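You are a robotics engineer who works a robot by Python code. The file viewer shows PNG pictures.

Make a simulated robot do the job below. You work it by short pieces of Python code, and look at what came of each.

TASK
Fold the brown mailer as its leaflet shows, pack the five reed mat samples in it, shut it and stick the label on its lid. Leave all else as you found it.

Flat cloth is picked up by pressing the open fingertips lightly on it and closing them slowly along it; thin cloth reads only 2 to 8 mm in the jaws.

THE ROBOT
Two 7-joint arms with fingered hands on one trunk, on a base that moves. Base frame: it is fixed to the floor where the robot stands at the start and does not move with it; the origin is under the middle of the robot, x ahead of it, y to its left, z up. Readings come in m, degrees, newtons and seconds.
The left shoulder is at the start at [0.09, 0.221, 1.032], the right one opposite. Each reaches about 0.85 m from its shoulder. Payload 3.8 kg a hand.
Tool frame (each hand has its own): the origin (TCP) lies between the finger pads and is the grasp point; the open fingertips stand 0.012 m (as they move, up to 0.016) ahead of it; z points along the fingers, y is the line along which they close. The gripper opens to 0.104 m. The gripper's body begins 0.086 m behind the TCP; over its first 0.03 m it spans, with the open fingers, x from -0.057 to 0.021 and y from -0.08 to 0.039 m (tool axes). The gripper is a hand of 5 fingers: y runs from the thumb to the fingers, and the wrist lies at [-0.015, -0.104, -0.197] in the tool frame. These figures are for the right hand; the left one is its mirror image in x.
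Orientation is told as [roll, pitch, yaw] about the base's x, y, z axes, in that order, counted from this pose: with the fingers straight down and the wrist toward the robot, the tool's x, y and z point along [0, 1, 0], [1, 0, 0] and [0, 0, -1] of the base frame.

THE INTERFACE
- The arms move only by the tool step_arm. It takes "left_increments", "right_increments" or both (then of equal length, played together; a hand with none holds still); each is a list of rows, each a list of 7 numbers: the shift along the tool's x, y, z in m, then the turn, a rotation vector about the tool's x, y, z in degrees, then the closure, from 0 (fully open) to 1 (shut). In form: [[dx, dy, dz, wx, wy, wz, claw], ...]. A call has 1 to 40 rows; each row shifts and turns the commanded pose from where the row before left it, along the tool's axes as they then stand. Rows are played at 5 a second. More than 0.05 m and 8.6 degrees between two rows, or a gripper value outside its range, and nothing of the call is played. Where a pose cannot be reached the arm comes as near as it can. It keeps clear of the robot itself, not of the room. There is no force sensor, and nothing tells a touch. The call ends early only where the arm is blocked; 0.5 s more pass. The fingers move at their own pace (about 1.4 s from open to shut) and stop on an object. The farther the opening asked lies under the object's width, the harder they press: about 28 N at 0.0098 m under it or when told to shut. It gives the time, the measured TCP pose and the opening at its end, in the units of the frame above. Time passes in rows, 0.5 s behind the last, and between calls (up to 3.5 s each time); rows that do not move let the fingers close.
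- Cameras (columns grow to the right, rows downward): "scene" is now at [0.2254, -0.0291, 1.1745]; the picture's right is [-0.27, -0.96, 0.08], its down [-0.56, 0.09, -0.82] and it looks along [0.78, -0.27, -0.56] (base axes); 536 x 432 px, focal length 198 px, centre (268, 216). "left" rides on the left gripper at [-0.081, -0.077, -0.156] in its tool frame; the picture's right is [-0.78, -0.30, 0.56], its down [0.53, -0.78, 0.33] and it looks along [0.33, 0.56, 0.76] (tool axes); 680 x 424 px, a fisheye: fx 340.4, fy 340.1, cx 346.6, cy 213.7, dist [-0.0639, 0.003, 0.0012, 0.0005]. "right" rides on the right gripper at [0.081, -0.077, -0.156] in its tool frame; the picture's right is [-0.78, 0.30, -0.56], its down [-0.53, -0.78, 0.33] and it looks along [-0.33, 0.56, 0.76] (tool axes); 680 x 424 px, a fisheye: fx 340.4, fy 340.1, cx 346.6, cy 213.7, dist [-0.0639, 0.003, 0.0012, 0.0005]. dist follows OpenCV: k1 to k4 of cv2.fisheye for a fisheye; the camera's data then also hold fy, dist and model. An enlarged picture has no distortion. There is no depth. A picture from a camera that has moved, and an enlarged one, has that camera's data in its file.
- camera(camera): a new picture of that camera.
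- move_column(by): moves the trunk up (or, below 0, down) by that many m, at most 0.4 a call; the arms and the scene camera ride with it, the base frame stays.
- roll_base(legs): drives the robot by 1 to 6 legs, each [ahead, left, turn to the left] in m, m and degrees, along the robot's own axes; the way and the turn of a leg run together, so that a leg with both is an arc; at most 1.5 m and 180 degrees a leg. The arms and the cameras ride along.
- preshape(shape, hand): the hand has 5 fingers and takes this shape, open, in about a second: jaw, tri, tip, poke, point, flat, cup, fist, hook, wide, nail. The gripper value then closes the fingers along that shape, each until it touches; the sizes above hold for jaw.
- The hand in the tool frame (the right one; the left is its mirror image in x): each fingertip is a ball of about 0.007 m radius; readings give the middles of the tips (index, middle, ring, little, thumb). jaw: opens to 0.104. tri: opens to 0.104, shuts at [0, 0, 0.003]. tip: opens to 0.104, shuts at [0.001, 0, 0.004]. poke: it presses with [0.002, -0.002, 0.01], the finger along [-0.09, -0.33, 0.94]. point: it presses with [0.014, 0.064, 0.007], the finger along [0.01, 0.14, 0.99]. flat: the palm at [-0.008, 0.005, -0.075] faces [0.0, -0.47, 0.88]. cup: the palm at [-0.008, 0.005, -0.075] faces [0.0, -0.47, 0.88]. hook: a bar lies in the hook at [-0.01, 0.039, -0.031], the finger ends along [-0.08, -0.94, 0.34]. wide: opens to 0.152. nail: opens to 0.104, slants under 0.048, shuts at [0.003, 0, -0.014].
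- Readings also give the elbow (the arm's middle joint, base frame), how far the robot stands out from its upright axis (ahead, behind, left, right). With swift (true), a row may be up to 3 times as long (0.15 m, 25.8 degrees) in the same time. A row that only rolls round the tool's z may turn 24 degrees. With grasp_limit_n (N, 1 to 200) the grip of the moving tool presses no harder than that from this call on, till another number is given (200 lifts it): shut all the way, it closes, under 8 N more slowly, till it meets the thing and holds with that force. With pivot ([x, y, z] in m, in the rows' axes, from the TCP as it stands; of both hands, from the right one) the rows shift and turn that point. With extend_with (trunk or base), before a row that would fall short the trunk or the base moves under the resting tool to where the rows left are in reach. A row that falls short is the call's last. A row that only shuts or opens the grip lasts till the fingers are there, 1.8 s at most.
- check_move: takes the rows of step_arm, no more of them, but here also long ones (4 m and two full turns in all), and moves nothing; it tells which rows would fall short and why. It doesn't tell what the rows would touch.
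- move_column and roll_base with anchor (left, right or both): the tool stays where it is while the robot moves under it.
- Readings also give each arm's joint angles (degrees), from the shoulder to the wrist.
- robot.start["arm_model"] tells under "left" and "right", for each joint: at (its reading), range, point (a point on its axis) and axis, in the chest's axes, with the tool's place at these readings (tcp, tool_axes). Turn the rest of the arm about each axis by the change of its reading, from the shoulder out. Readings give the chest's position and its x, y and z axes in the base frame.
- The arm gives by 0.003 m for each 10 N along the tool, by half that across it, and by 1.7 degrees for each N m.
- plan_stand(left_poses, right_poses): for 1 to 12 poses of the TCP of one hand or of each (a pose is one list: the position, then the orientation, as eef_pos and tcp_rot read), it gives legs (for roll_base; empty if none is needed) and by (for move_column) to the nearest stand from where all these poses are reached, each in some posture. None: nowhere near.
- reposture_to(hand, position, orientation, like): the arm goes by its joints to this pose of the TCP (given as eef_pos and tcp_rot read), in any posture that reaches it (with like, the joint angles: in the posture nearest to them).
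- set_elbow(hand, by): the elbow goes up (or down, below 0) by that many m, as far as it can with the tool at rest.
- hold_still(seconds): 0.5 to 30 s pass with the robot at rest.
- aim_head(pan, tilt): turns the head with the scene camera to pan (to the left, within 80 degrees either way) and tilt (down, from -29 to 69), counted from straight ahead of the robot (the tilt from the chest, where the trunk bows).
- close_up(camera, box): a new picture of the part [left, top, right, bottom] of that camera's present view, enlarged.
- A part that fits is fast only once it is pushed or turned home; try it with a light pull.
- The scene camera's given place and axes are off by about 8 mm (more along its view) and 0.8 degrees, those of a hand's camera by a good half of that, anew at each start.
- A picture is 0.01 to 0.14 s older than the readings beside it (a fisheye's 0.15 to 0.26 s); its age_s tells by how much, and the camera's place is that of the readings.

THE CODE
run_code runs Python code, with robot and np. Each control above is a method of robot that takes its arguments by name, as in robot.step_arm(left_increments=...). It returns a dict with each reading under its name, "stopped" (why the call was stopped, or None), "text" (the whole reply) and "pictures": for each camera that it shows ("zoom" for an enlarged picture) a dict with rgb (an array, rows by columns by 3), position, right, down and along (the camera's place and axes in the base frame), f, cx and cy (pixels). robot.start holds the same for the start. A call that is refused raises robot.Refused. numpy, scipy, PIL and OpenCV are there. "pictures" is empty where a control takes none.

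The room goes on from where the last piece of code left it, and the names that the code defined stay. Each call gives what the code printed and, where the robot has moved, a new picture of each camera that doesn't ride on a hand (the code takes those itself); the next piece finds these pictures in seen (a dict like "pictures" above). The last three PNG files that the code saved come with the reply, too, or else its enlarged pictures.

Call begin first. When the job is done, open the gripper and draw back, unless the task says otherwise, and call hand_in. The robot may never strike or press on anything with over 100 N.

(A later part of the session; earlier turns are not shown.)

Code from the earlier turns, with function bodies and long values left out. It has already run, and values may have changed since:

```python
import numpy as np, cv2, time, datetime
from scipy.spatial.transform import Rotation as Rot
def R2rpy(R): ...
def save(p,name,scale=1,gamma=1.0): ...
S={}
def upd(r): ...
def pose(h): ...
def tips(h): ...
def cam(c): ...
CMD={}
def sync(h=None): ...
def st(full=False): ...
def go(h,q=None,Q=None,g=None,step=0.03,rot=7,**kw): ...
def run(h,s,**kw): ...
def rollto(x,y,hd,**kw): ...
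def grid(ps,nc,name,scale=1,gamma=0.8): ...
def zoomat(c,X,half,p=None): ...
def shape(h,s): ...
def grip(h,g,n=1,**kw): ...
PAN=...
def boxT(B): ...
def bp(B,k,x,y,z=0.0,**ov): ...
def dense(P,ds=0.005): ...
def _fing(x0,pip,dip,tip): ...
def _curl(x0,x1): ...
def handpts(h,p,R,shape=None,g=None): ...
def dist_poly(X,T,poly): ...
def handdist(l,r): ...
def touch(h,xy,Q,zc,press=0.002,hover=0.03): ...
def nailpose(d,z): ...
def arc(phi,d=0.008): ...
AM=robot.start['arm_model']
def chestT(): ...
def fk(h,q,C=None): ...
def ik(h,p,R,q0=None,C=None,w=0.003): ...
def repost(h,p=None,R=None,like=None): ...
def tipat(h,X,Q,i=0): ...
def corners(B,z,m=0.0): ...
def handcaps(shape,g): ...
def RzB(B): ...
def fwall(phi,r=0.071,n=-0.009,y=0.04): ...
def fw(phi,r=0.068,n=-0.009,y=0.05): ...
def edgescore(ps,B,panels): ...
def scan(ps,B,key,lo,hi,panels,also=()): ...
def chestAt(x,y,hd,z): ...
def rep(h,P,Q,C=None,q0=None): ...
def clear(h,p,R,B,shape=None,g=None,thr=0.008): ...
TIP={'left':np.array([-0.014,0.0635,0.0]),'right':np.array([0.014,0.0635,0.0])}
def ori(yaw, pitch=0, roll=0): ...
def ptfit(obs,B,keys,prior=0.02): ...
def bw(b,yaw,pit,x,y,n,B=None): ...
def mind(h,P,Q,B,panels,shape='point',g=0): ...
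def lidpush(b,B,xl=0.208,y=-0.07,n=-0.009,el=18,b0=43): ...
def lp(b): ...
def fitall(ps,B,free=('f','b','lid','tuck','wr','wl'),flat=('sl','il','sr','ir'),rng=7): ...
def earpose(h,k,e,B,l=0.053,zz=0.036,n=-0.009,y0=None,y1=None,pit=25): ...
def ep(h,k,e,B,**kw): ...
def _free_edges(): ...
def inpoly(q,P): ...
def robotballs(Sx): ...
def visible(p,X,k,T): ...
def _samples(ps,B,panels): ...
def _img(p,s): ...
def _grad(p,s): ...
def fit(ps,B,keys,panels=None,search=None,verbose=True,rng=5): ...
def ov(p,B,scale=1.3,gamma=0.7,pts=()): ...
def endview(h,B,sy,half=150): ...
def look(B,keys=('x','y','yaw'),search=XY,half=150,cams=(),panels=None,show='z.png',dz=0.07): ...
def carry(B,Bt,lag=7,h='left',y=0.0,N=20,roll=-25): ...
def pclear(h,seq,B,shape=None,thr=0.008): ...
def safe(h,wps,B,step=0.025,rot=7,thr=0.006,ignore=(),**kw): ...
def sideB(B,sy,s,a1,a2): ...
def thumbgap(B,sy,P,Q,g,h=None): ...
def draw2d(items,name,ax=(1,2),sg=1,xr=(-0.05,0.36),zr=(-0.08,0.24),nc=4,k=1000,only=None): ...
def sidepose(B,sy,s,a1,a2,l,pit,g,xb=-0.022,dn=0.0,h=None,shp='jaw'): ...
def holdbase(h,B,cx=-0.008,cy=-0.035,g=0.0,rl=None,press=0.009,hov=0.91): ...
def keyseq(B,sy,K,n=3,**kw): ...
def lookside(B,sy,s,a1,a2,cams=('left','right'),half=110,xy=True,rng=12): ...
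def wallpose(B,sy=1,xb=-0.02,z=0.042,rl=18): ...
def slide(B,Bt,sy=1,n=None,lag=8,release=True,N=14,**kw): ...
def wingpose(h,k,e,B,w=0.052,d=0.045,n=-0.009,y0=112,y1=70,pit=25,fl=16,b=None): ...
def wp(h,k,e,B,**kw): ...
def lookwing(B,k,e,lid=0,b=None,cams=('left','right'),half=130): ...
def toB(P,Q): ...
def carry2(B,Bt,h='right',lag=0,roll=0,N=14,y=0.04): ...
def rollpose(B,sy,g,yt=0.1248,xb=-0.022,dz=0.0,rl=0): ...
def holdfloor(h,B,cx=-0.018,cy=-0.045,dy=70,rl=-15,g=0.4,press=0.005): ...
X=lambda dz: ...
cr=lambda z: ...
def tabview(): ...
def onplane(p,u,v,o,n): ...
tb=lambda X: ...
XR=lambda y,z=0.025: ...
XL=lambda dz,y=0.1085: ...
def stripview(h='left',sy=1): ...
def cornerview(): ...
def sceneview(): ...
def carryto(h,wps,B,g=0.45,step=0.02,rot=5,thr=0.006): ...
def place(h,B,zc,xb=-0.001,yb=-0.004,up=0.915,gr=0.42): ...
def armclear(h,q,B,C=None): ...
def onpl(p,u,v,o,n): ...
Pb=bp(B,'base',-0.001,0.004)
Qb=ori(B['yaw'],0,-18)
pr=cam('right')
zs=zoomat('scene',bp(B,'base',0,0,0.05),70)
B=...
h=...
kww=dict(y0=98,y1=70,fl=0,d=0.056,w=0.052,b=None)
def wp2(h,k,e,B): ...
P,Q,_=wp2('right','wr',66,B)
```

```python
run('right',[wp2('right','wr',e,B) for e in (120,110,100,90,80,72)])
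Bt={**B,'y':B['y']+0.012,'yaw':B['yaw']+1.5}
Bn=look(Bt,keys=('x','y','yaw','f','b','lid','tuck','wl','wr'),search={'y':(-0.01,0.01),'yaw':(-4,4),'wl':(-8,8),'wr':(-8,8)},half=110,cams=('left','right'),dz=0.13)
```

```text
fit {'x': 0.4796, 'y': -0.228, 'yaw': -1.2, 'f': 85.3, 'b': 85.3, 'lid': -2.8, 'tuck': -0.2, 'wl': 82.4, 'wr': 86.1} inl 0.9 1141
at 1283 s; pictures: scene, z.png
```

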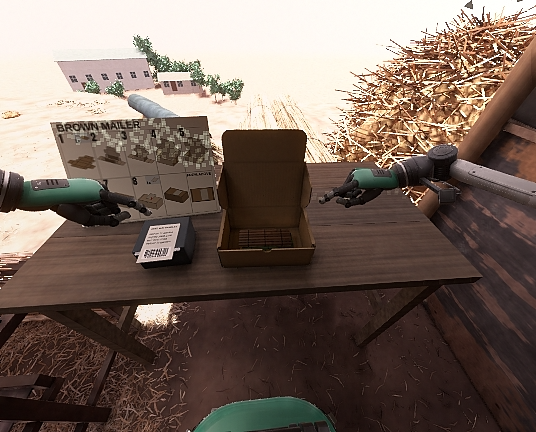

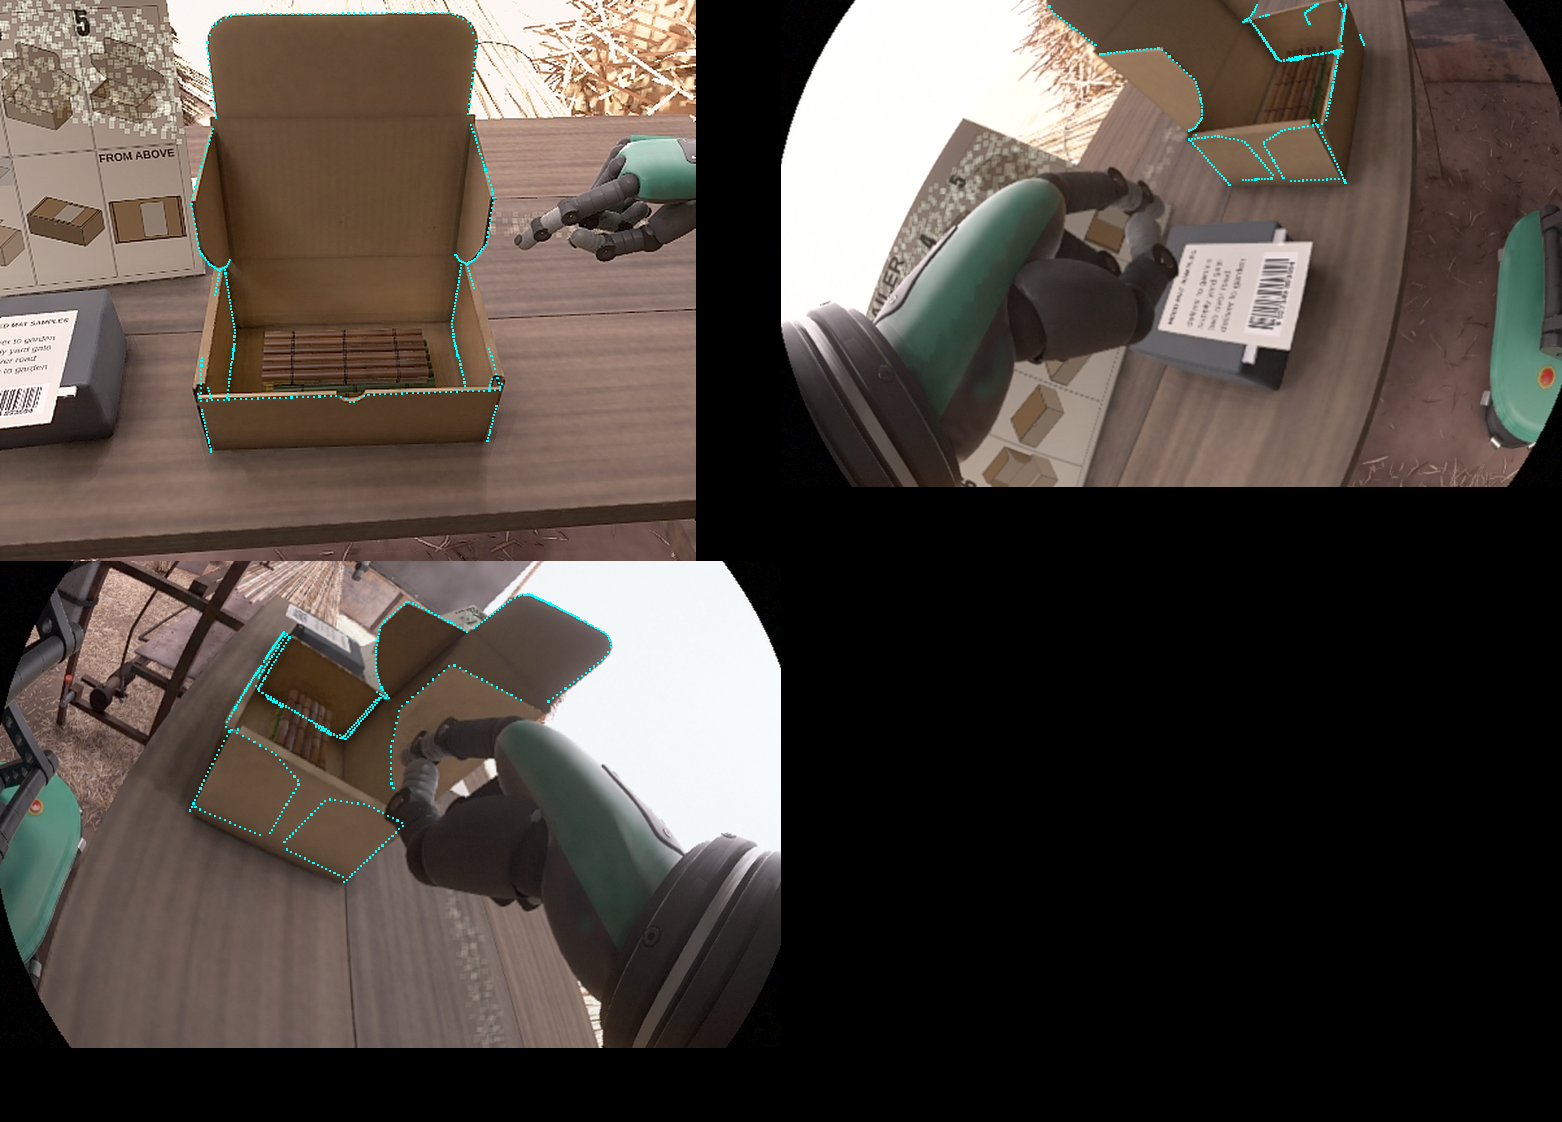

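```python
B=dict(Bn)
def holdstack(h,B,cy=0.015,press=0.0045,yw=62,pit=14):
    sg=1 if h=='left' else -1; Q=ori(B['yaw']-yw*sg,pit); zc=0.8025+5*0.0087+0.0075
    X=bp(B,'base',-0.008,cy*sg); P=np.array([X[0],X[1],zc])-Q@TIP[h]
    print(clear(h,P,Q,B,'point',0,thr=0.02))
    safe(h,[(P+[-0.06,0.05*sg,0.075],Q),(P+[-0.02,0,0.055],Q),(P+[0,0,0.014],Q)],B,thr=0.005); sync(h)
    go(h,P-[0,0,press],Q,step=0.005); print('hold dz',pose(h)[0][2]-CMD[h][0][2],'tip z',tips(h)[0]); return P,Q
for pit,yw in((14,62),(8,62),(0,62),(14,80),(5,80)):
    Q=ori(B['yaw']-yw,pit); X=bp(B,'base',-0.008,0.015); P=np.array([X[0],X[1],0.8535])-Q@TIP['left']; print(pit,yw,clear('left',P,Q,B,'point',0,thr=0.025))
```

```text
14 62 {'f': (17, (-15, -2, -52)), 'wl': (0, (44, 11, -87)), 'ebl': (8, (37, -2, -44)), 'efl': (12, (25, -8, -55)), 'sl': (-1, (37, -8, -55)), 'tl': (-8, (37, -5, -49)), 'il': (-8, (37, -5, -49))}
8 62 {'f': (21, (-15, -2, -52)), 'wl': (-4, (44, 0, -92)), 'ebl': (13, (37, 2, -38)), 'efl': (20, (25, -5, -49)), 'sl': (6, (37, -5, -49)), 'tl': (0, (37, -2, -44)), 'il': (0, (37, -2, -44))}
0 62 {'wl': (-9, (44, -17, -100)), 'ebl': (19, (37, 5, -32)), 'sl': (15, (37, 2, -38)), 'tl': (8, (37, 2, -38)), 'il': (8, (37, 2, -38))}
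14 80 {'b': (21, (46, 30, -32)), 'lid': (22, (46, 30, -39)), 'wl': (-13, (44, 0, -92)), 'ebl': (5, (37, -8, -55)), 'efl': (13, (-12, -8, -62)), 'sl': (3, (37, -8, -55)), 'tl': (-2, (37, -8, -55)), 'il': (-2, (37, -8, -55))}
5 80 {'b': (21, (46, 30, -32)), 'lid': (21, (46, 30, -32)), 'wl': (-13, (44, -17, -100)), 'ebl': (17, (37, -5, -49)), 'sl': (16, (37, -5, -49)), 'tl': (10, (37, -5, -49)), 'il': (10, (37, -5, -49))}
at 1283 s; pictures: none, as the robot has not moved
```

```python
h='left'
for pit,yw,cy in((0,20,0.015),(0,30,0.015),(-5,30,0.015),(-5,40,0.01),(0,35,0.0),(-8,25,0.02),(-10,35,0.02)):
    Q=ori(B['yaw']-yw,pit); X=bp(B,'base',-0.008,cy); P=np.array([X[0],X[1],0.8535])-Q@TIP['left']
    d=min(handdist((P,Q,'point',0),(*wp2('right','wr',e,B)[:2],'point',0)) for e in(90,110,135))
    print(pit,yw,cy,{k:v[0] for k,v in clear('left',P,Q,{**B,'wr':135},'point',0,thr=0.025).items()},round(d,3)); rep('left',P,Q,q0=S['left_joint angles'])
```

```text
0 20 0.015 {'f': 8, 'efl': 24, 'sl': 23, 'tl': 16, 'il': 16} 0.099
left [ 0.418 -0.177  0.854] [ 80  40 -83 122  41 -75  63]  0.0 elb [0.25 0.19 1.04] wr [ 0.33 -0.12  1.05]
0 30 0.015 {'f': 10, 'efl': 20, 'sl': 18, 'tl': 11, 'il': 11} 0.099
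left [ 0.425 -0.168  0.854] [ 83  44 -85 121  48 -65  51]  0.0 elb [0.24 0.21 1.06] wr [ 0.34 -0.1   1.05]
-5 30 0.015 {'f': 17, 'wl': 24, 'efl': 23, 'sl': 20, 'tl': 14, 'il': 14} 0.097
left [ 0.425 -0.168  0.859] [ 85  41 -85 117  55 -68  49]  0.0 elb [0.25 0.2  1.07] wr [ 0.36 -0.11  1.06]
-5 40 0.01 {'f': 20, 'wl': 19, 'sl': 23, 'tl': 16, 'il': 16} 0.093
left [ 0.434 -0.166  0.859] [ 87  42 -86 114  62 -62  35]  0.0 elb [0.25 0.2  1.07] wr [ 0.38 -0.1   1.06]
0 35 0.0 {'f': 11, 'tl': 24, 'il': 24} 0.088
left [ 0.429 -0.179  0.854] [ 85  42 -87 118  51 -61  46]  0.0 elb [0.24 0.21 1.06] wr [ 0.35 -0.11  1.05]
-8 25 0.02 {'f': 18, 'wl': 22, 'efl': 21, 'sl': 20, 'tl': 13, 'il': 13} 0.099
left [ 0.422 -0.167  0.862] [ 88  39 -87 116  57 -72  54]  0.0 elb [0.26 0.19 1.08] wr [ 0.36 -0.12  1.07]
-10 35 0.02 {'f': 23, 'wl': 15, 'efl': 23, 'sl': 18, 'tl': 11, 'il': 11} 0.098
left [ 0.43  -0.16   0.865] [ 91  40 -88 113  66 -67  39]  0.0 elb [0.25 0.2  1.09] wr [ 0.38 -0.11  1.08]
at 1283 s; pictures: none, as the robot has not moved
```

```python
def holdstack(h,B,cy=0.005,press=0.0045,yw=33,pit=-5):
    sg=1 if h=='left' else -1; Q=ori(B['yaw']-yw*sg,pit); zc=0.8025+5*0.0087+0.0075
    X=bp(B,'base',-0.006,cy*sg); P=np.array([X[0],X[1],zc])-Q@TIP[h]
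    safe(h,[(P+[-0.05,0.08*sg,0.075],Q),(P+[-0.02,0,0.06],Q),(P+[0,0,0.014],Q)],B,thr=0.005); sync(h)
    go(h,P-[0,0,press],Q,step=0.005); print('hold dz',pose(h)[0][2]-CMD[h][0][2],'tip z',tips(h)[0]); return P,Q
Ph,Qh=holdstack('left',B)
P,Q,_=wp2('right','wr',68,B); safe('right',[(P,Q)],B,thr=0.003); sync('right')
z=zoomat('scene',bp(B,'base',0,0,0.08),100); save(z,'a.png',1.5,0.75)
```

```text
clear {}
hold dz 0.003165610335523761 tip z [ 0.4771 -0.2237  0.8541]
clear {}
at 1289 s; pictures: scene, a.png
```

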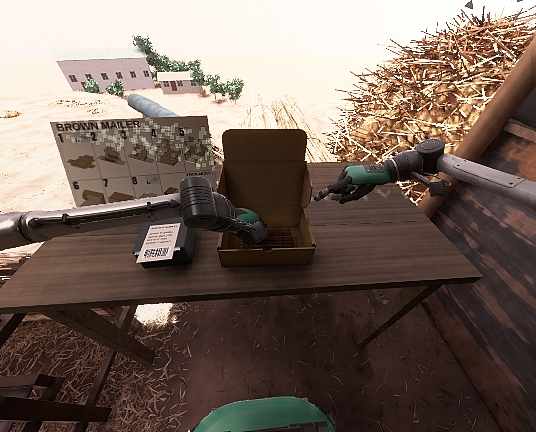

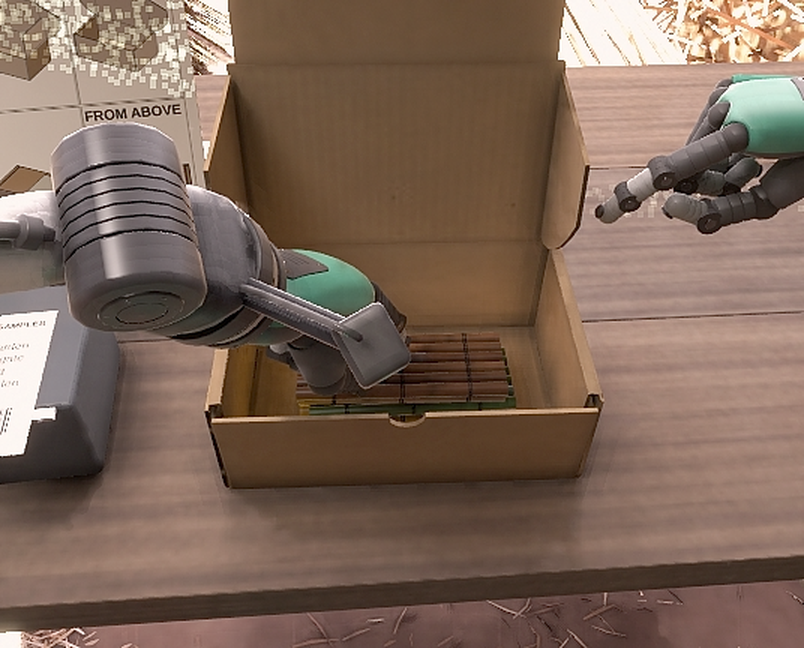

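```python
go('left',Ph-[0,0,0.006],Qh,step=0.005); print(pose('left')[0][2]-CMD['left'][0][2])
run('right',[wp2('right','wr',e,B) for e in list(range(72,128,5))+[130]])
Bq=lookwing(B,'wr',130,lid=-3,half=110); print(tips('right')[0])
```

```text
0.00336561033552385
fit {'x': 0.4794, 'y': -0.2276, 'yaw': -1.4, 'f': 86.1, 'b': 84.1, 'lid': -1.3, 'tuck': -0.0, 'wl': 84.5, 'wr': 127.1} inl 0.93 871
[ 0.5115 -0.3069  0.9435]
at 1293 s; pictures: scene, z.png
```

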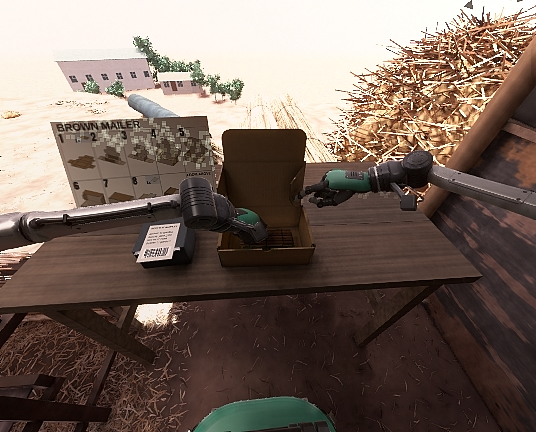

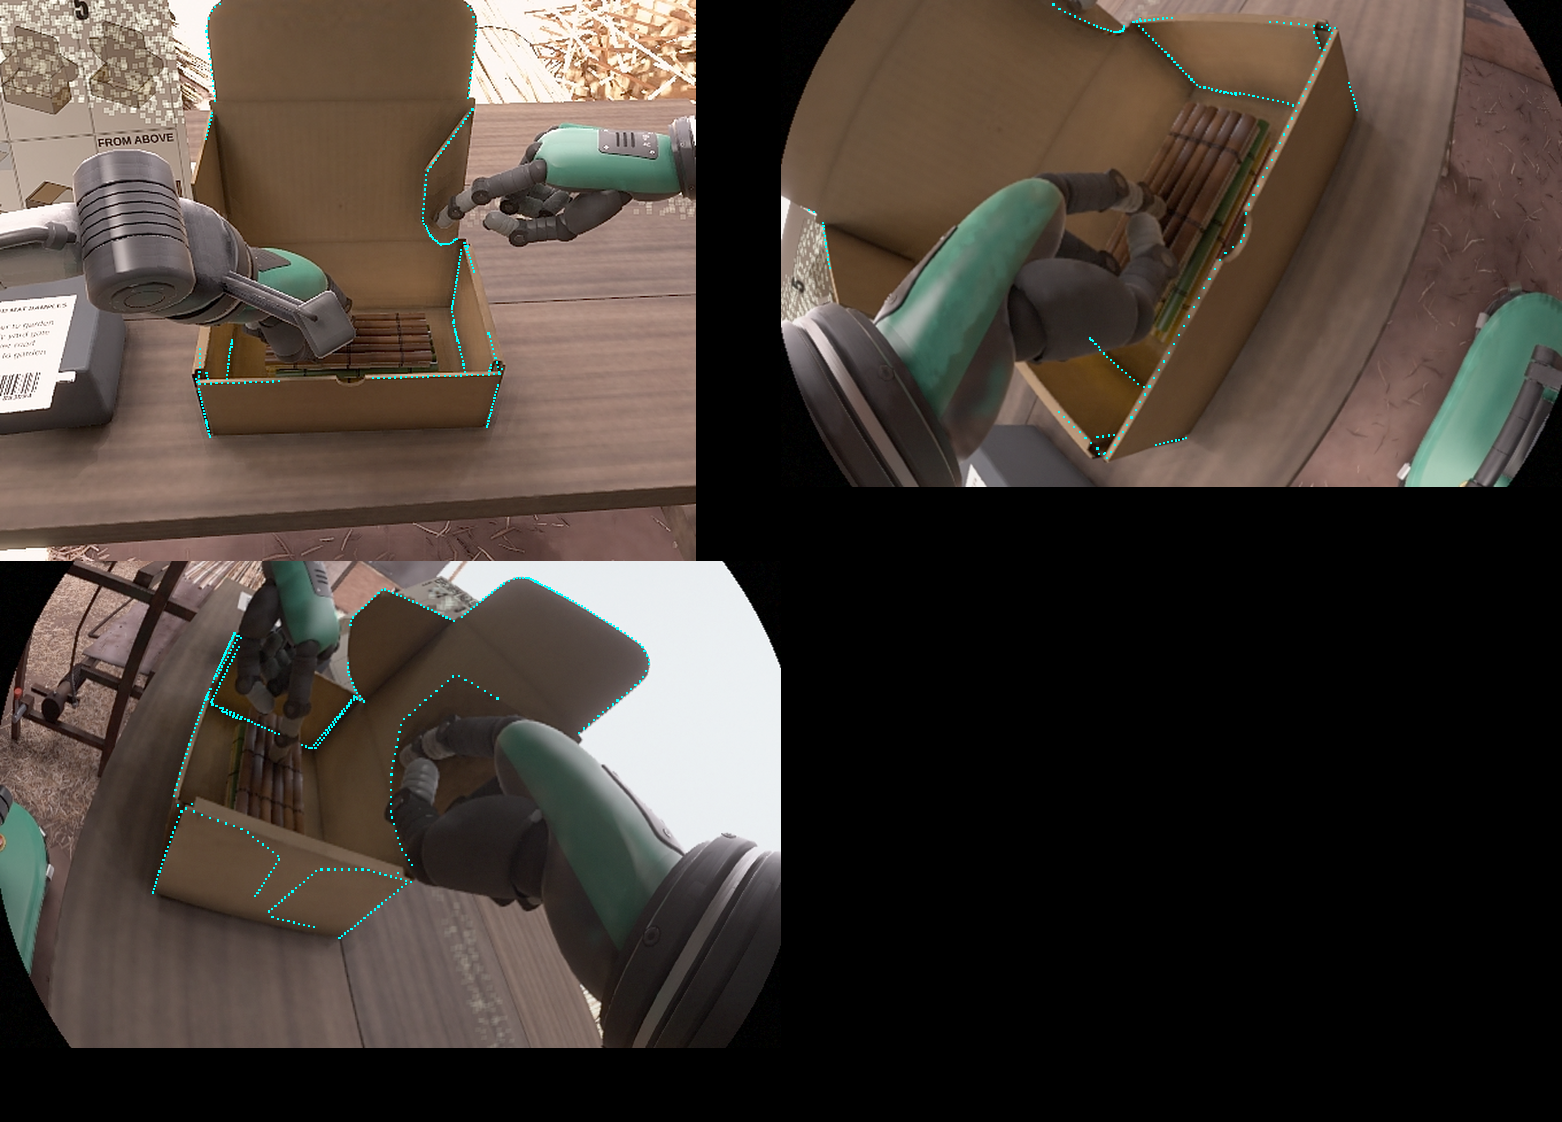

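```python
run('right',[wp2('right','wr',e,B) for e in (134,138,141)])
Bq=lookwing(B,'wr',138,lid=-3,half=110)
run('right',[wp2('right','wr',e,B) for e in (135,128,120,110,100,90,80,70)])
Bq=lookwing(B,'wr',92,lid=-3,half=110)
```

```text
fit {'x': 0.4801, 'y': -0.2276, 'yaw': -1.5, 'f': 85.9, 'b': 84.2, 'lid': -2.9, 'tuck': 0.1, 'wl': 84.4, 'wr': 137.8} inl 0.96 862
fit {'x': 0.4808, 'y': -0.228, 'yaw': -1.5, 'f': 84.5, 'b': 84.7, 'lid': -3.2, 'tuck': -0.1, 'wl': 83.9, 'wr': 96.9} inl 0.93 884
at 1296 s; pictures: scene, z.png
```

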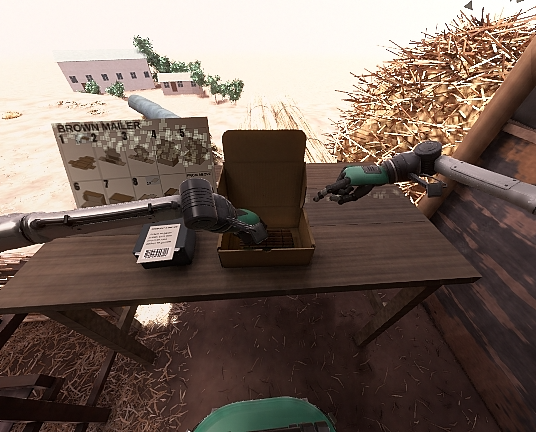

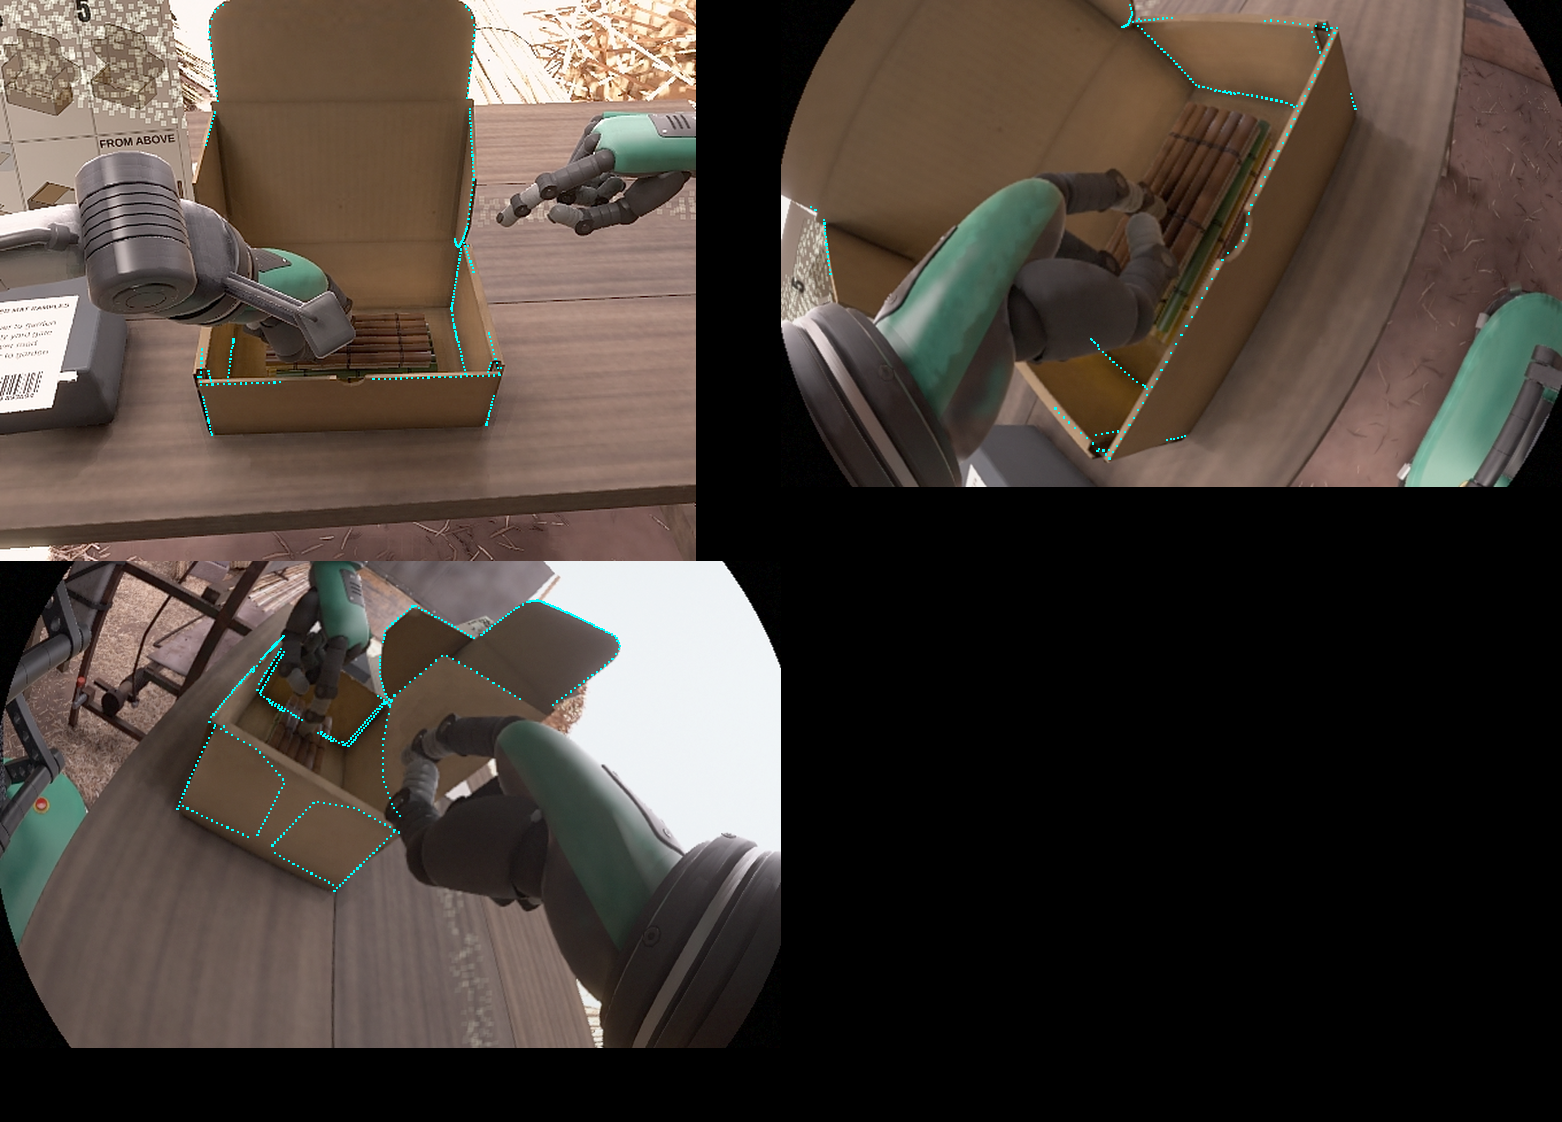

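```python
B=dict(Bq)
go('left',Ph+[0,0,0.014],Qh,step=0.008); sync('left')
Pl,Ql,_=wp2('left','wl',68,B); print(Pl,R2rpy(Ql))
safe('left',[(Ph+[-0.02,0,0.06],Qh),(Ph+[-0.05,0.08,0.08],Qh),([0.41,0.0,0.95],ori(-65,15)),(Pl+[-0.03,0.015,0.005],Ql)],B); sync('left')
safe('right',[([0.43,-0.44,0.94],ori(65,15))],B)
Ph,Qh=holdstack('right',B,press=0.006)
safe('left',[(Pl,Ql)],B,thr=0.004); sync('left'); st()
z=zoomat('scene',bp(B,'base',0,0.05,0.1),130); save(z,'a.png',1.5,0.75)
```

```text
[ 0.5311 -0.0387  0.9167] [  0.     -25.     -85.3627]
clear {}
clear {}
clear {}
hold dz 0.003465610335523839 tip z [ 0.4735 -0.2307  0.8531]
clear {'leaflet': (12, (44, 28, -80), 1)}
left: p=[ 0.53   -0.0383  0.9136] rpy=[  0.3 -24.9 -85. ] w=0.0001 point elb=[0.213 0.239 1.068] q=[82.9, 50.4, -77.2, 74.1, 140.1, -64.5, -79.3] err=[0. 0. 0.]mm 0.0deg
right: p=[ 0.4279 -0.2754  0.856 ] rpy=[ 0.3  3.8 31.5] w=0.0001 point elb=[ 0.215 -0.63   1.099] q=[92.9, 54.2, -94.2, 122.0, 58.8, -58.4, 45.1] err=[-0.2  2.5  3. ]mm 1.2deg
base [-0.0379 -0.1903  0.4   ] chest [-0.0218 -0.1929  1.1326] t 1308.2
at 1308 s; pictures: scene, a.png
```

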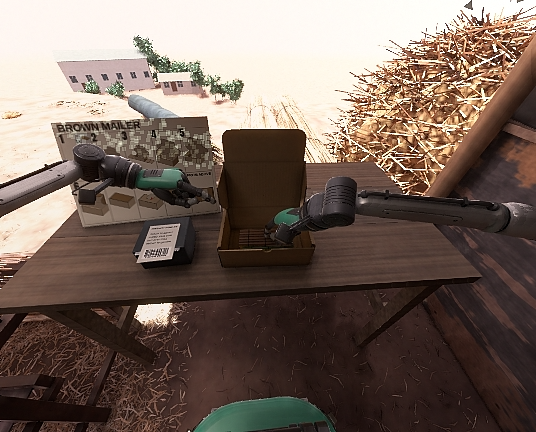

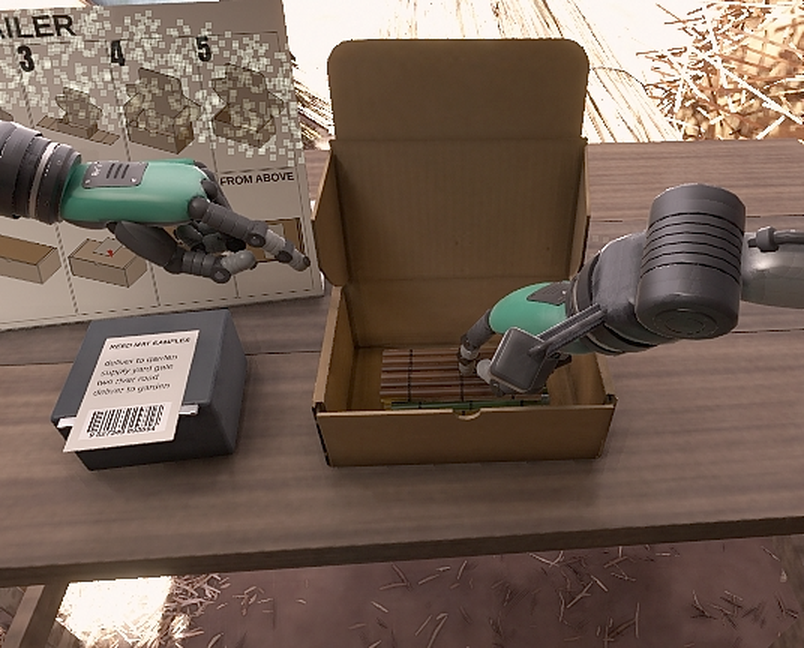

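```python
run('left',[wp2('left','wl',e,B) for e in list(range(72,128,5))+[131]])
Bq=lookwing(B,'wl',130,lid=-3,half=110)
```

```text
fit {'x': 0.4803, 'y': -0.2278, 'yaw': -1.9, 'f': 86.0, 'b': 85.7, 'lid': -4.1, 'tuck': 1.1, 'wl': 128.8, 'wr': 96.9} inl 0.95 892
at 1311 s; pictures: scene, z.png
```

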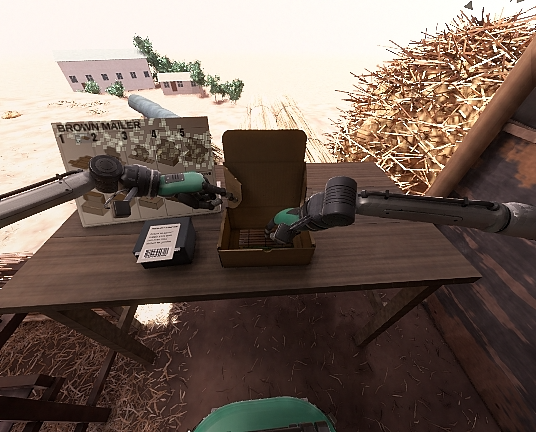

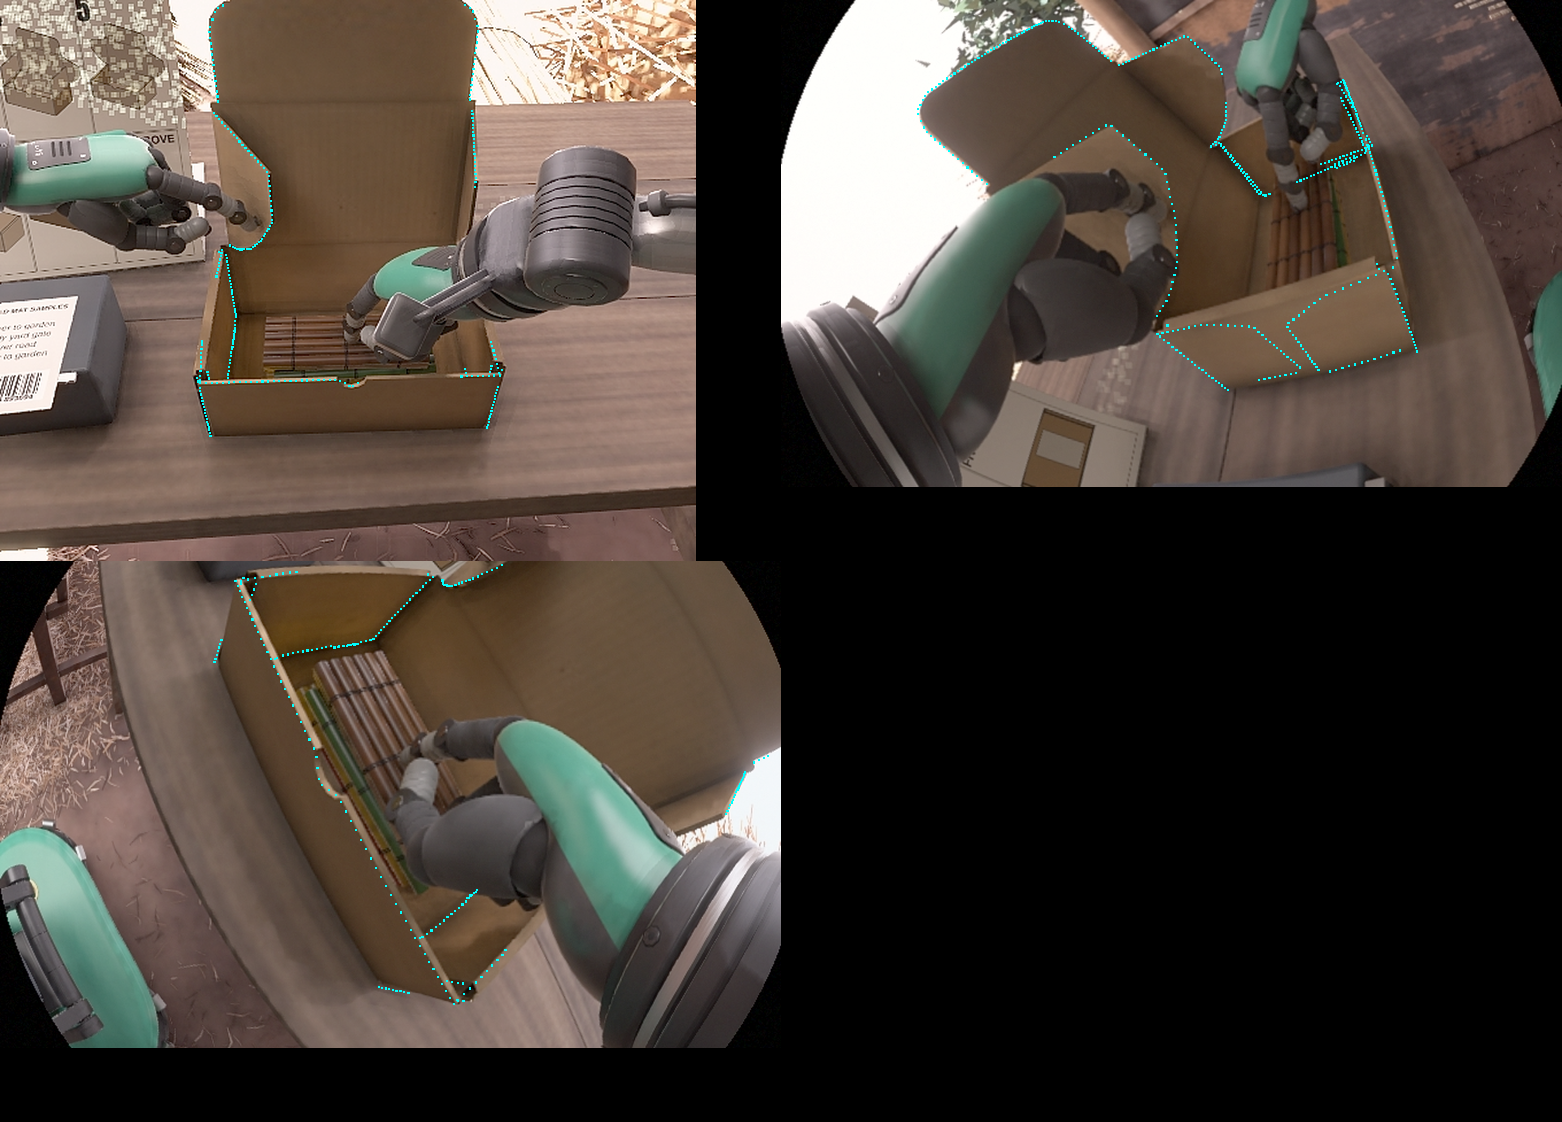

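```python
run('left',[wp2('left','wl',e,B) for e in (134,137,139.5)])
Bq=lookwing(B,'wl',137,lid=-3,half=110)
run('left',[wp2('left','wl',e,B) for e in (135,128,120,110,100,90,80,74)])
Bq=lookwing(B,'wl',95,lid=-3,half=110)
```

```text
fit {'x': 0.4799, 'y': -0.2276, 'yaw': -2.0, 'f': 86.2, 'b': 85.4, 'lid': -4.5, 'tuck': 2.1, 'wl': 137.4, 'wr': 96.8} inl 0.95 878
fit {'x': 0.4801, 'y': -0.2273, 'yaw': -1.9, 'f': 85.9, 'b': 84.9, 'lid': -3.3, 'tuck': -0.6, 'wl': 97.4, 'wr': 96.7} inl 0.93 884
at 1314 s; pictures: scene, z.png
```

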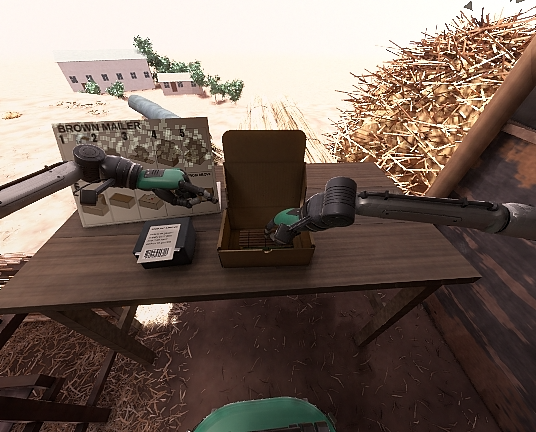

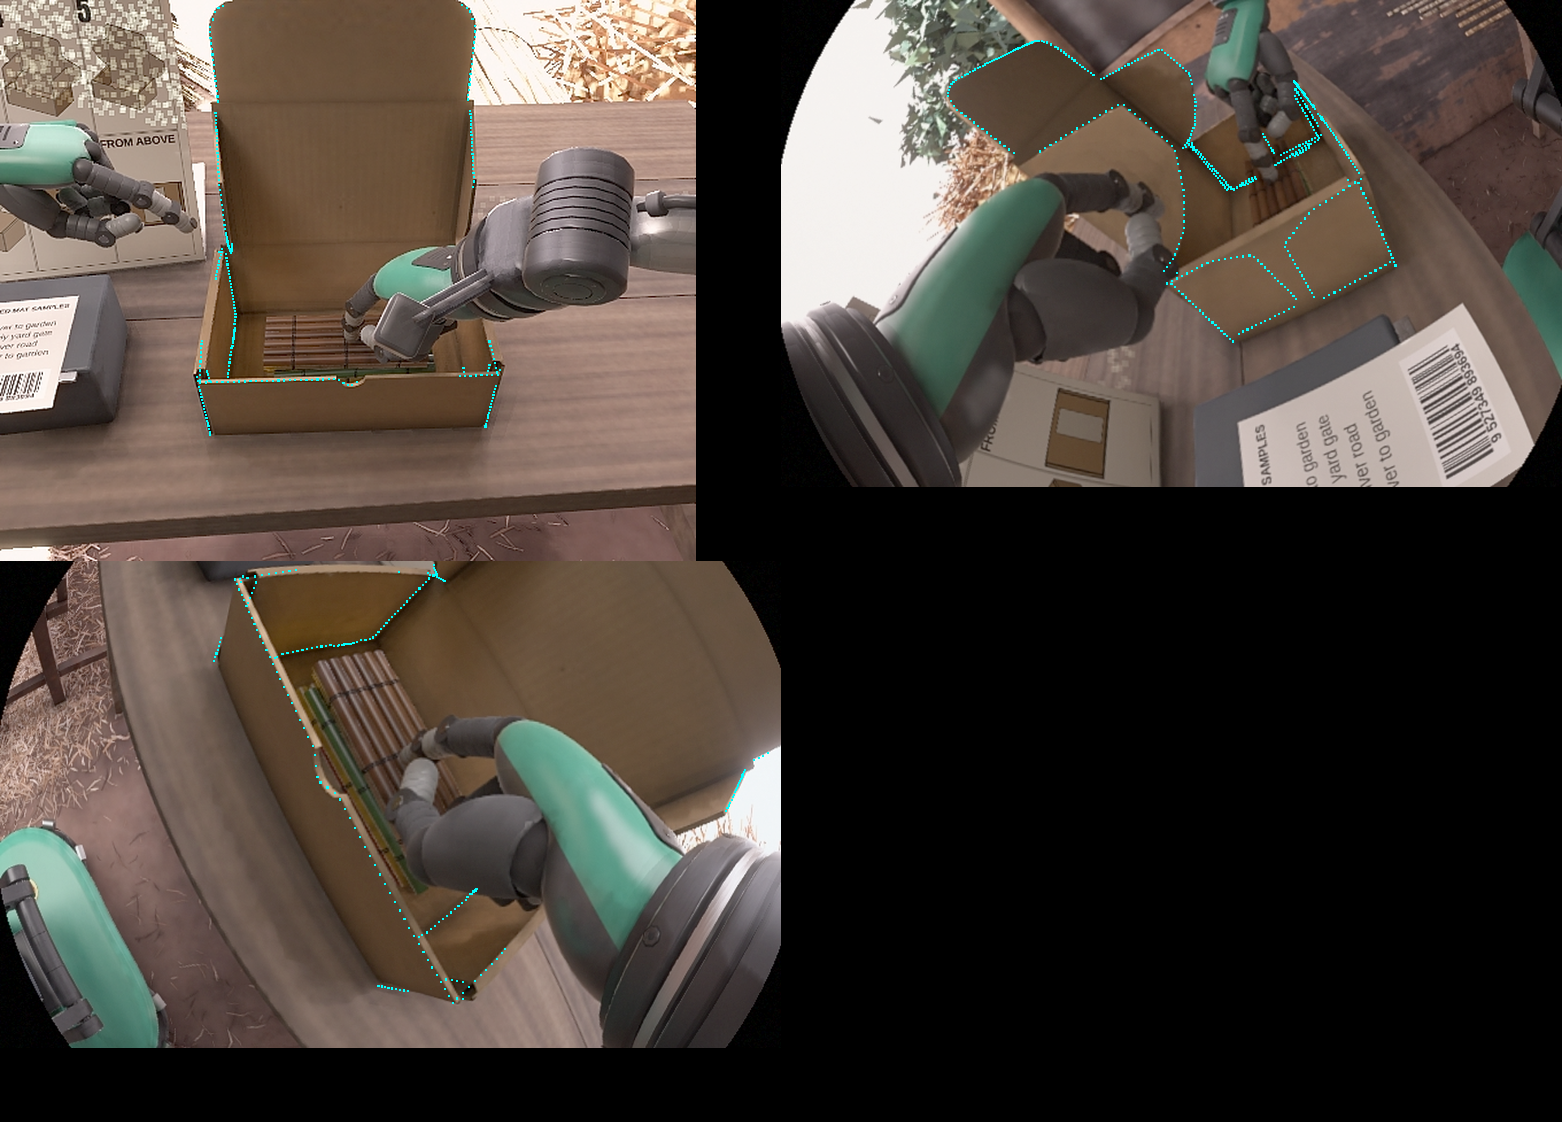

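```python
B=dict(Bq)
go('right',Ph+[0,0,0.014],Qh,step=0.008); sync('right')
safe('right',[(Ph+[-0.02,0,0.06],Qh),(Ph+[-0.05,-0.08,0.08],Qh),([0.42,-0.45,0.95],ori(45,10))],B); sync('right')
safe('left',[([0.46,-0.02,0.94],ori(-75,20)),([0.40,-0.03,0.95],ori(-50,25))],B); sync('left')
def clear2(h,P,Q,Bq,shp,g,Xtip,rex=0.012):
    X,r,L=handpts(h,P,Q,shp,g); m=np.linalg.norm(X-Xtip,axis=1)>rex; T=boxT(Bq); best=(1,None)
    for k in PAN:
        if k[0]=='e' or k in('il','ir','base'): continue
        d=(dist_poly(X[m],T[k],PAN[k][3])-r[m]-0.0013); 
        dd=d+np.maximum(0,0.035-np.linalg.norm(X[m]-Xtip,axis=1))*0.35
        if dd.min()<best[0]: best=(dd.min(),k)
    t=(X[:,2]-r).min()-0.8
    if t<best[0]: best=(t,'table')
    return round(best[0]*1000),best[1]
res=[]
for d in(0.035,0.045):
  for yw in(-15,-30,-45):
    for pit in(45,55,65,75):
      for rl in(-60,-30,0,30,60):
        Bq={**B,'lid':2}; Xt=bp(Bq,'lid',0.2855-d,0.02,0.0088)
        Q=ori(B['yaw']+yw,pit)@Rot.from_euler('z',rl,degrees=True).as_matrix(); P=Xt-Q@TIP['left']
        c=min(clear2('left',P,Q,{**Bq,'tuck':t},'point',0,Xt) for t in(90,113))
        res.append((c,d,yw,pit,rl))
res.sort(key=lambda r:-r[0][0])
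for r in res[:25]: print(r)
print([r for r in res if r[1]==0.035][:8])
```

```text
clear {}
clear {}
((2, 'f'), 0.045, -15, 75, -60)
((2, 'f'), 0.045, -30, 75, -60)
((0, 'wl'), 0.045, -45, 75, -60)
((-1, 'tuck'), 0.045, -15, 65, -30)
((-5, 'tuck'), 0.035, -45, 75, -60)
((-6, 'tuck'), 0.035, -15, 75, -60)
((-6, 'tuck'), 0.035, -30, 75, -60)
((-6, 'tuck'), 0.045, -15, 65, -60)
((-7, 'tuck'), 0.045, -30, 65, -60)
((-7, 'wl'), 0.045, -45, 65, -60)
((-8, 'tuck'), 0.035, -15, 55, -60)
((-9, 'tuck'), 0.035, -15, 55, -30)
((-9, 'wl'), 0.035, -15, 65, 0)
((-9, 'wl'), 0.035, -30, 45, -30)
((-9, 'tuck'), 0.035, -30, 55, -60)
((-9, 'tuck'), 0.035, -30, 65, -60)
((-9, 'tuck'), 0.035, -45, 45, -30)
((-9, 'tuck'), 0.045, -15, 45, -60)
((-9, 'tuck'), 0.045, -15, 45, 0)
((-9, 'tuck'), 0.045, -15, 55, -30)
((-9, 'wl'), 0.045, -15, 65, 0)
((-9, 'tuck'), 0.045, -30, 45, -60)
((-9, 'wl'), 0.045, -30, 45, -30)
((-9, 'tuck'), 0.045, -30, 55, -60)
((-10, 'tuck'), 0.035, -15, 45, -60)
[((-5, 'tuck'), 0.035, -45, 75, -60), ((-6, 'tuck'), 0.035, -15, 75, -60), ((-6, 'tuck'), 0.035, -30, 75, -60), ((-8, 'tuck'), 0.035, -15, 55, -60), ((-9, 'tuck'), 0.035, -15, 55, -30), ((-9, 'wl'), 0.035, -15, 65, 0), ((-9, 'wl'), 0.035, -30, 45, -30), ((-9, 'tuck'), 0.035, -30, 55, -60)]
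at 1320 s; pictures: scene
```

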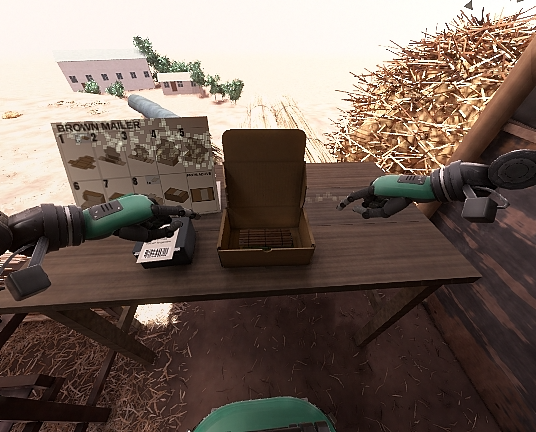

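```python
res=[]
for d in(0.025,0.035,0.045):
 for yb in (0.0,0.02):
  for yw in(-10,-25,-40):
    for pit in(55,65,75,85):
      for rl in(-105,-90,-75,-60,-30,0):
        Bq={**B,'lid':0}; Xt=bp(Bq,'lid',0.2855-d,yb,0.0088)
        Q=ori(B['yaw']+yw,pit)@Rot.from_euler('z',rl,degrees=True).as_matrix(); P=Xt-Q@TIP['left']
        c=clear2('left',P,Q,{**Bq,'tuck':101},'point',0,Xt)
        res.append((c,d,yb,yw,pit,rl,P,Q))
for d in(0.025,0.035,0.045):
    rr=sorted([r for r in res if r[1]==d],key=lambda r:-r[0][0])
    for r in rr[:7]: print(r[:6],end=' '); rep('left',r[6],r[7],q0=S['left_joint angles'])
print(AM['left']['range'])
```

```text
((8, 'tuck'), 0.025, 0.0, -10, 85, -75) left [ 0.543 -0.286  0.963] [ 47  -8 -68  79 117  92 -25]  0.0 elb [ 0.2  -0.04  0.91] wr [ 0.33 -0.34  0.94]
((8, 'tuck'), 0.025, 0.0, -25, 85, -75) left [ 0.529 -0.28   0.963] [ 44   5 -68  96 122  80 -27]  0.0 elb [0.19 0.03 0.89] wr [ 0.31 -0.28  0.94]
((8, 'tuck'), 0.025, 0.0, -40, 85, -75) left [ 0.517 -0.271  0.963] [ 47  19 -71 107 131  68 -24]  0.0 elb [0.2 0.1 0.9] wr [ 0.3  -0.21  0.94]
((8, 'tuck'), 0.025, 0.02, -10, 85, -75) left [ 0.544 -0.266  0.963] [ 47  -4 -68  83 118  93 -26]  0.0 elb [ 0.2  -0.02  0.9 ] wr [ 0.33 -0.32  0.94]
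((8, 'tuck'), 0.025, 0.02, -25, 85, -75) left [ 0.53  -0.26   0.963] [ 46   9 -69  99 124  81 -26]  0.0 elb [0.2  0.05 0.89] wr [ 0.31 -0.26  0.94]
((8, 'tuck'), 0.025, 0.02, -40, 85, -75) left [ 0.518 -0.251  0.963] [ 49  24 -73 109 133  68 -21]  0.0 elb [0.2  0.12 0.91] wr [ 0.3  -0.19  0.94]
((3, 'tuck'), 0.025, 0.0, -40, 75, -60) left [ 0.517 -0.258  0.95 ] [ 51  25 -74 110 134  64 -38]  0.0 elb [0.2  0.13 0.92] wr [ 0.31 -0.18  0.94]
((13, 'f'), 0.035, 0.0, -10, 85, -75) left [ 0.542 -0.286  0.953] [ 48  -7 -70  78 118  94 -23]  0.0 elb [ 0.2  -0.04  0.91] wr [ 0.33 -0.34  0.93]
((13, 'f'), 0.035, 0.02, -10, 85, -75) left [ 0.543 -0.266  0.953] [ 47  -4 -68  82 118  93 -25]  0.0 elb [ 0.2  -0.02  0.9 ] wr [ 0.33 -0.32  0.93]
((12, 'tuck'), 0.035, 0.0, -10, 75, -60) left [ 0.536 -0.274  0.94 ] [ 47  -2 -71  86 120  91 -42]  0.0 elb [ 0.2  -0.01  0.9 ] wr [ 0.32 -0.31  0.93]
((12, 'tuck'), 0.035, 0.0, -25, 75, -60) left [ 0.525 -0.268  0.94 ] [ 45  11 -71 100 125  78 -42]  0.0 elb [0.19 0.06 0.89] wr [ 0.3  -0.25  0.93]
((12, 'tuck'), 0.035, 0.0, -40, 75, -60) left [ 0.516 -0.258  0.94 ] [ 49  25 -73 109 132  63 -37]  0.0 elb [0.19 0.13 0.91] wr [ 0.31 -0.18  0.93]
((12, 'tuck'), 0.035, 0.02, -10, 75, -60) left [ 0.537 -0.254  0.94 ] [ 43   1 -67  90 117  88 -44]  0.0 elb [0.19 0.01 0.89] wr [ 0.32 -0.29  0.93]
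((12, 'tuck'), 0.035, 0.02, -25, 75, -60) left [ 0.526 -0.248  0.94 ] [ 46  16 -72 103 127  78 -41]  0.0 elb [0.19 0.08 0.9 ] wr [ 0.3  -0.23  0.93]
((17, 'tuck'), 0.045, 0.0, -10, 75, -75) left [ 0.537 -0.285  0.944] [ 43 -10 -63  82 119  92 -36]  0.0 elb [ 0.18 -0.04  0.9 ] wr [ 0.32 -0.34  0.95]
((17, 'tuck'), 0.045, 0.0, -25, 75, -75) left [ 0.523 -0.278  0.944] [ 40   3 -63  99 127  80 -40]  0.0 elb [0.17 0.02 0.88] wr [ 0.3  -0.27  0.95]
((17, 'tuck'), 0.045, 0.0, -25, 85, -90) left [ 0.526 -0.286  0.959] [ 46   2 -68  96 131  85 -19]  0.0 elb [0.2  0.02 0.89] wr [ 0.3  -0.29  0.96]
((17, 'lid'), 0.045, 0.0, -40, 75, -75) left [ 0.512 -0.268  0.944] [ 45  19 -68 110 140  69 -37]  0.0 elb [0.19 0.1  0.9 ] wr [ 0.3  -0.21  0.95]
((17, 'lid'), 0.045, 0.0, -40, 85, -90) left [ 0.513 -0.276  0.959] [ 43  15 -66 109 139  70 -22]  0.0 elb [0.18 0.08 0.89] wr [ 0.3  -0.22  0.96]
((17, 'tuck'), 0.045, 0.02, -10, 75, -75) left [ 0.537 -0.265  0.944] [ 41  -7 -61  87 118  90 -38]  0.0 elb [ 0.17 -0.03  0.89] wr [ 0.32 -0.32  0.95]
((17, 'tuck'), 0.045, 0.02, -25, 75, -75) left [ 0.524 -0.258  0.944] [ 44   9 -67 102 132  83 -37]  0.0 elb [0.19 0.05 0.89] wr [ 0.3  -0.25  0.95]
[[-66.0, 170.0], [-23.0, 147.0], [-147.0, 147.0], [2.0, 144.0], [-164.0, 164.0], [-115.0, 115.0], [-172.0, 172.0]]
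at 1320 s; pictures: none, as the robot has not moved
```

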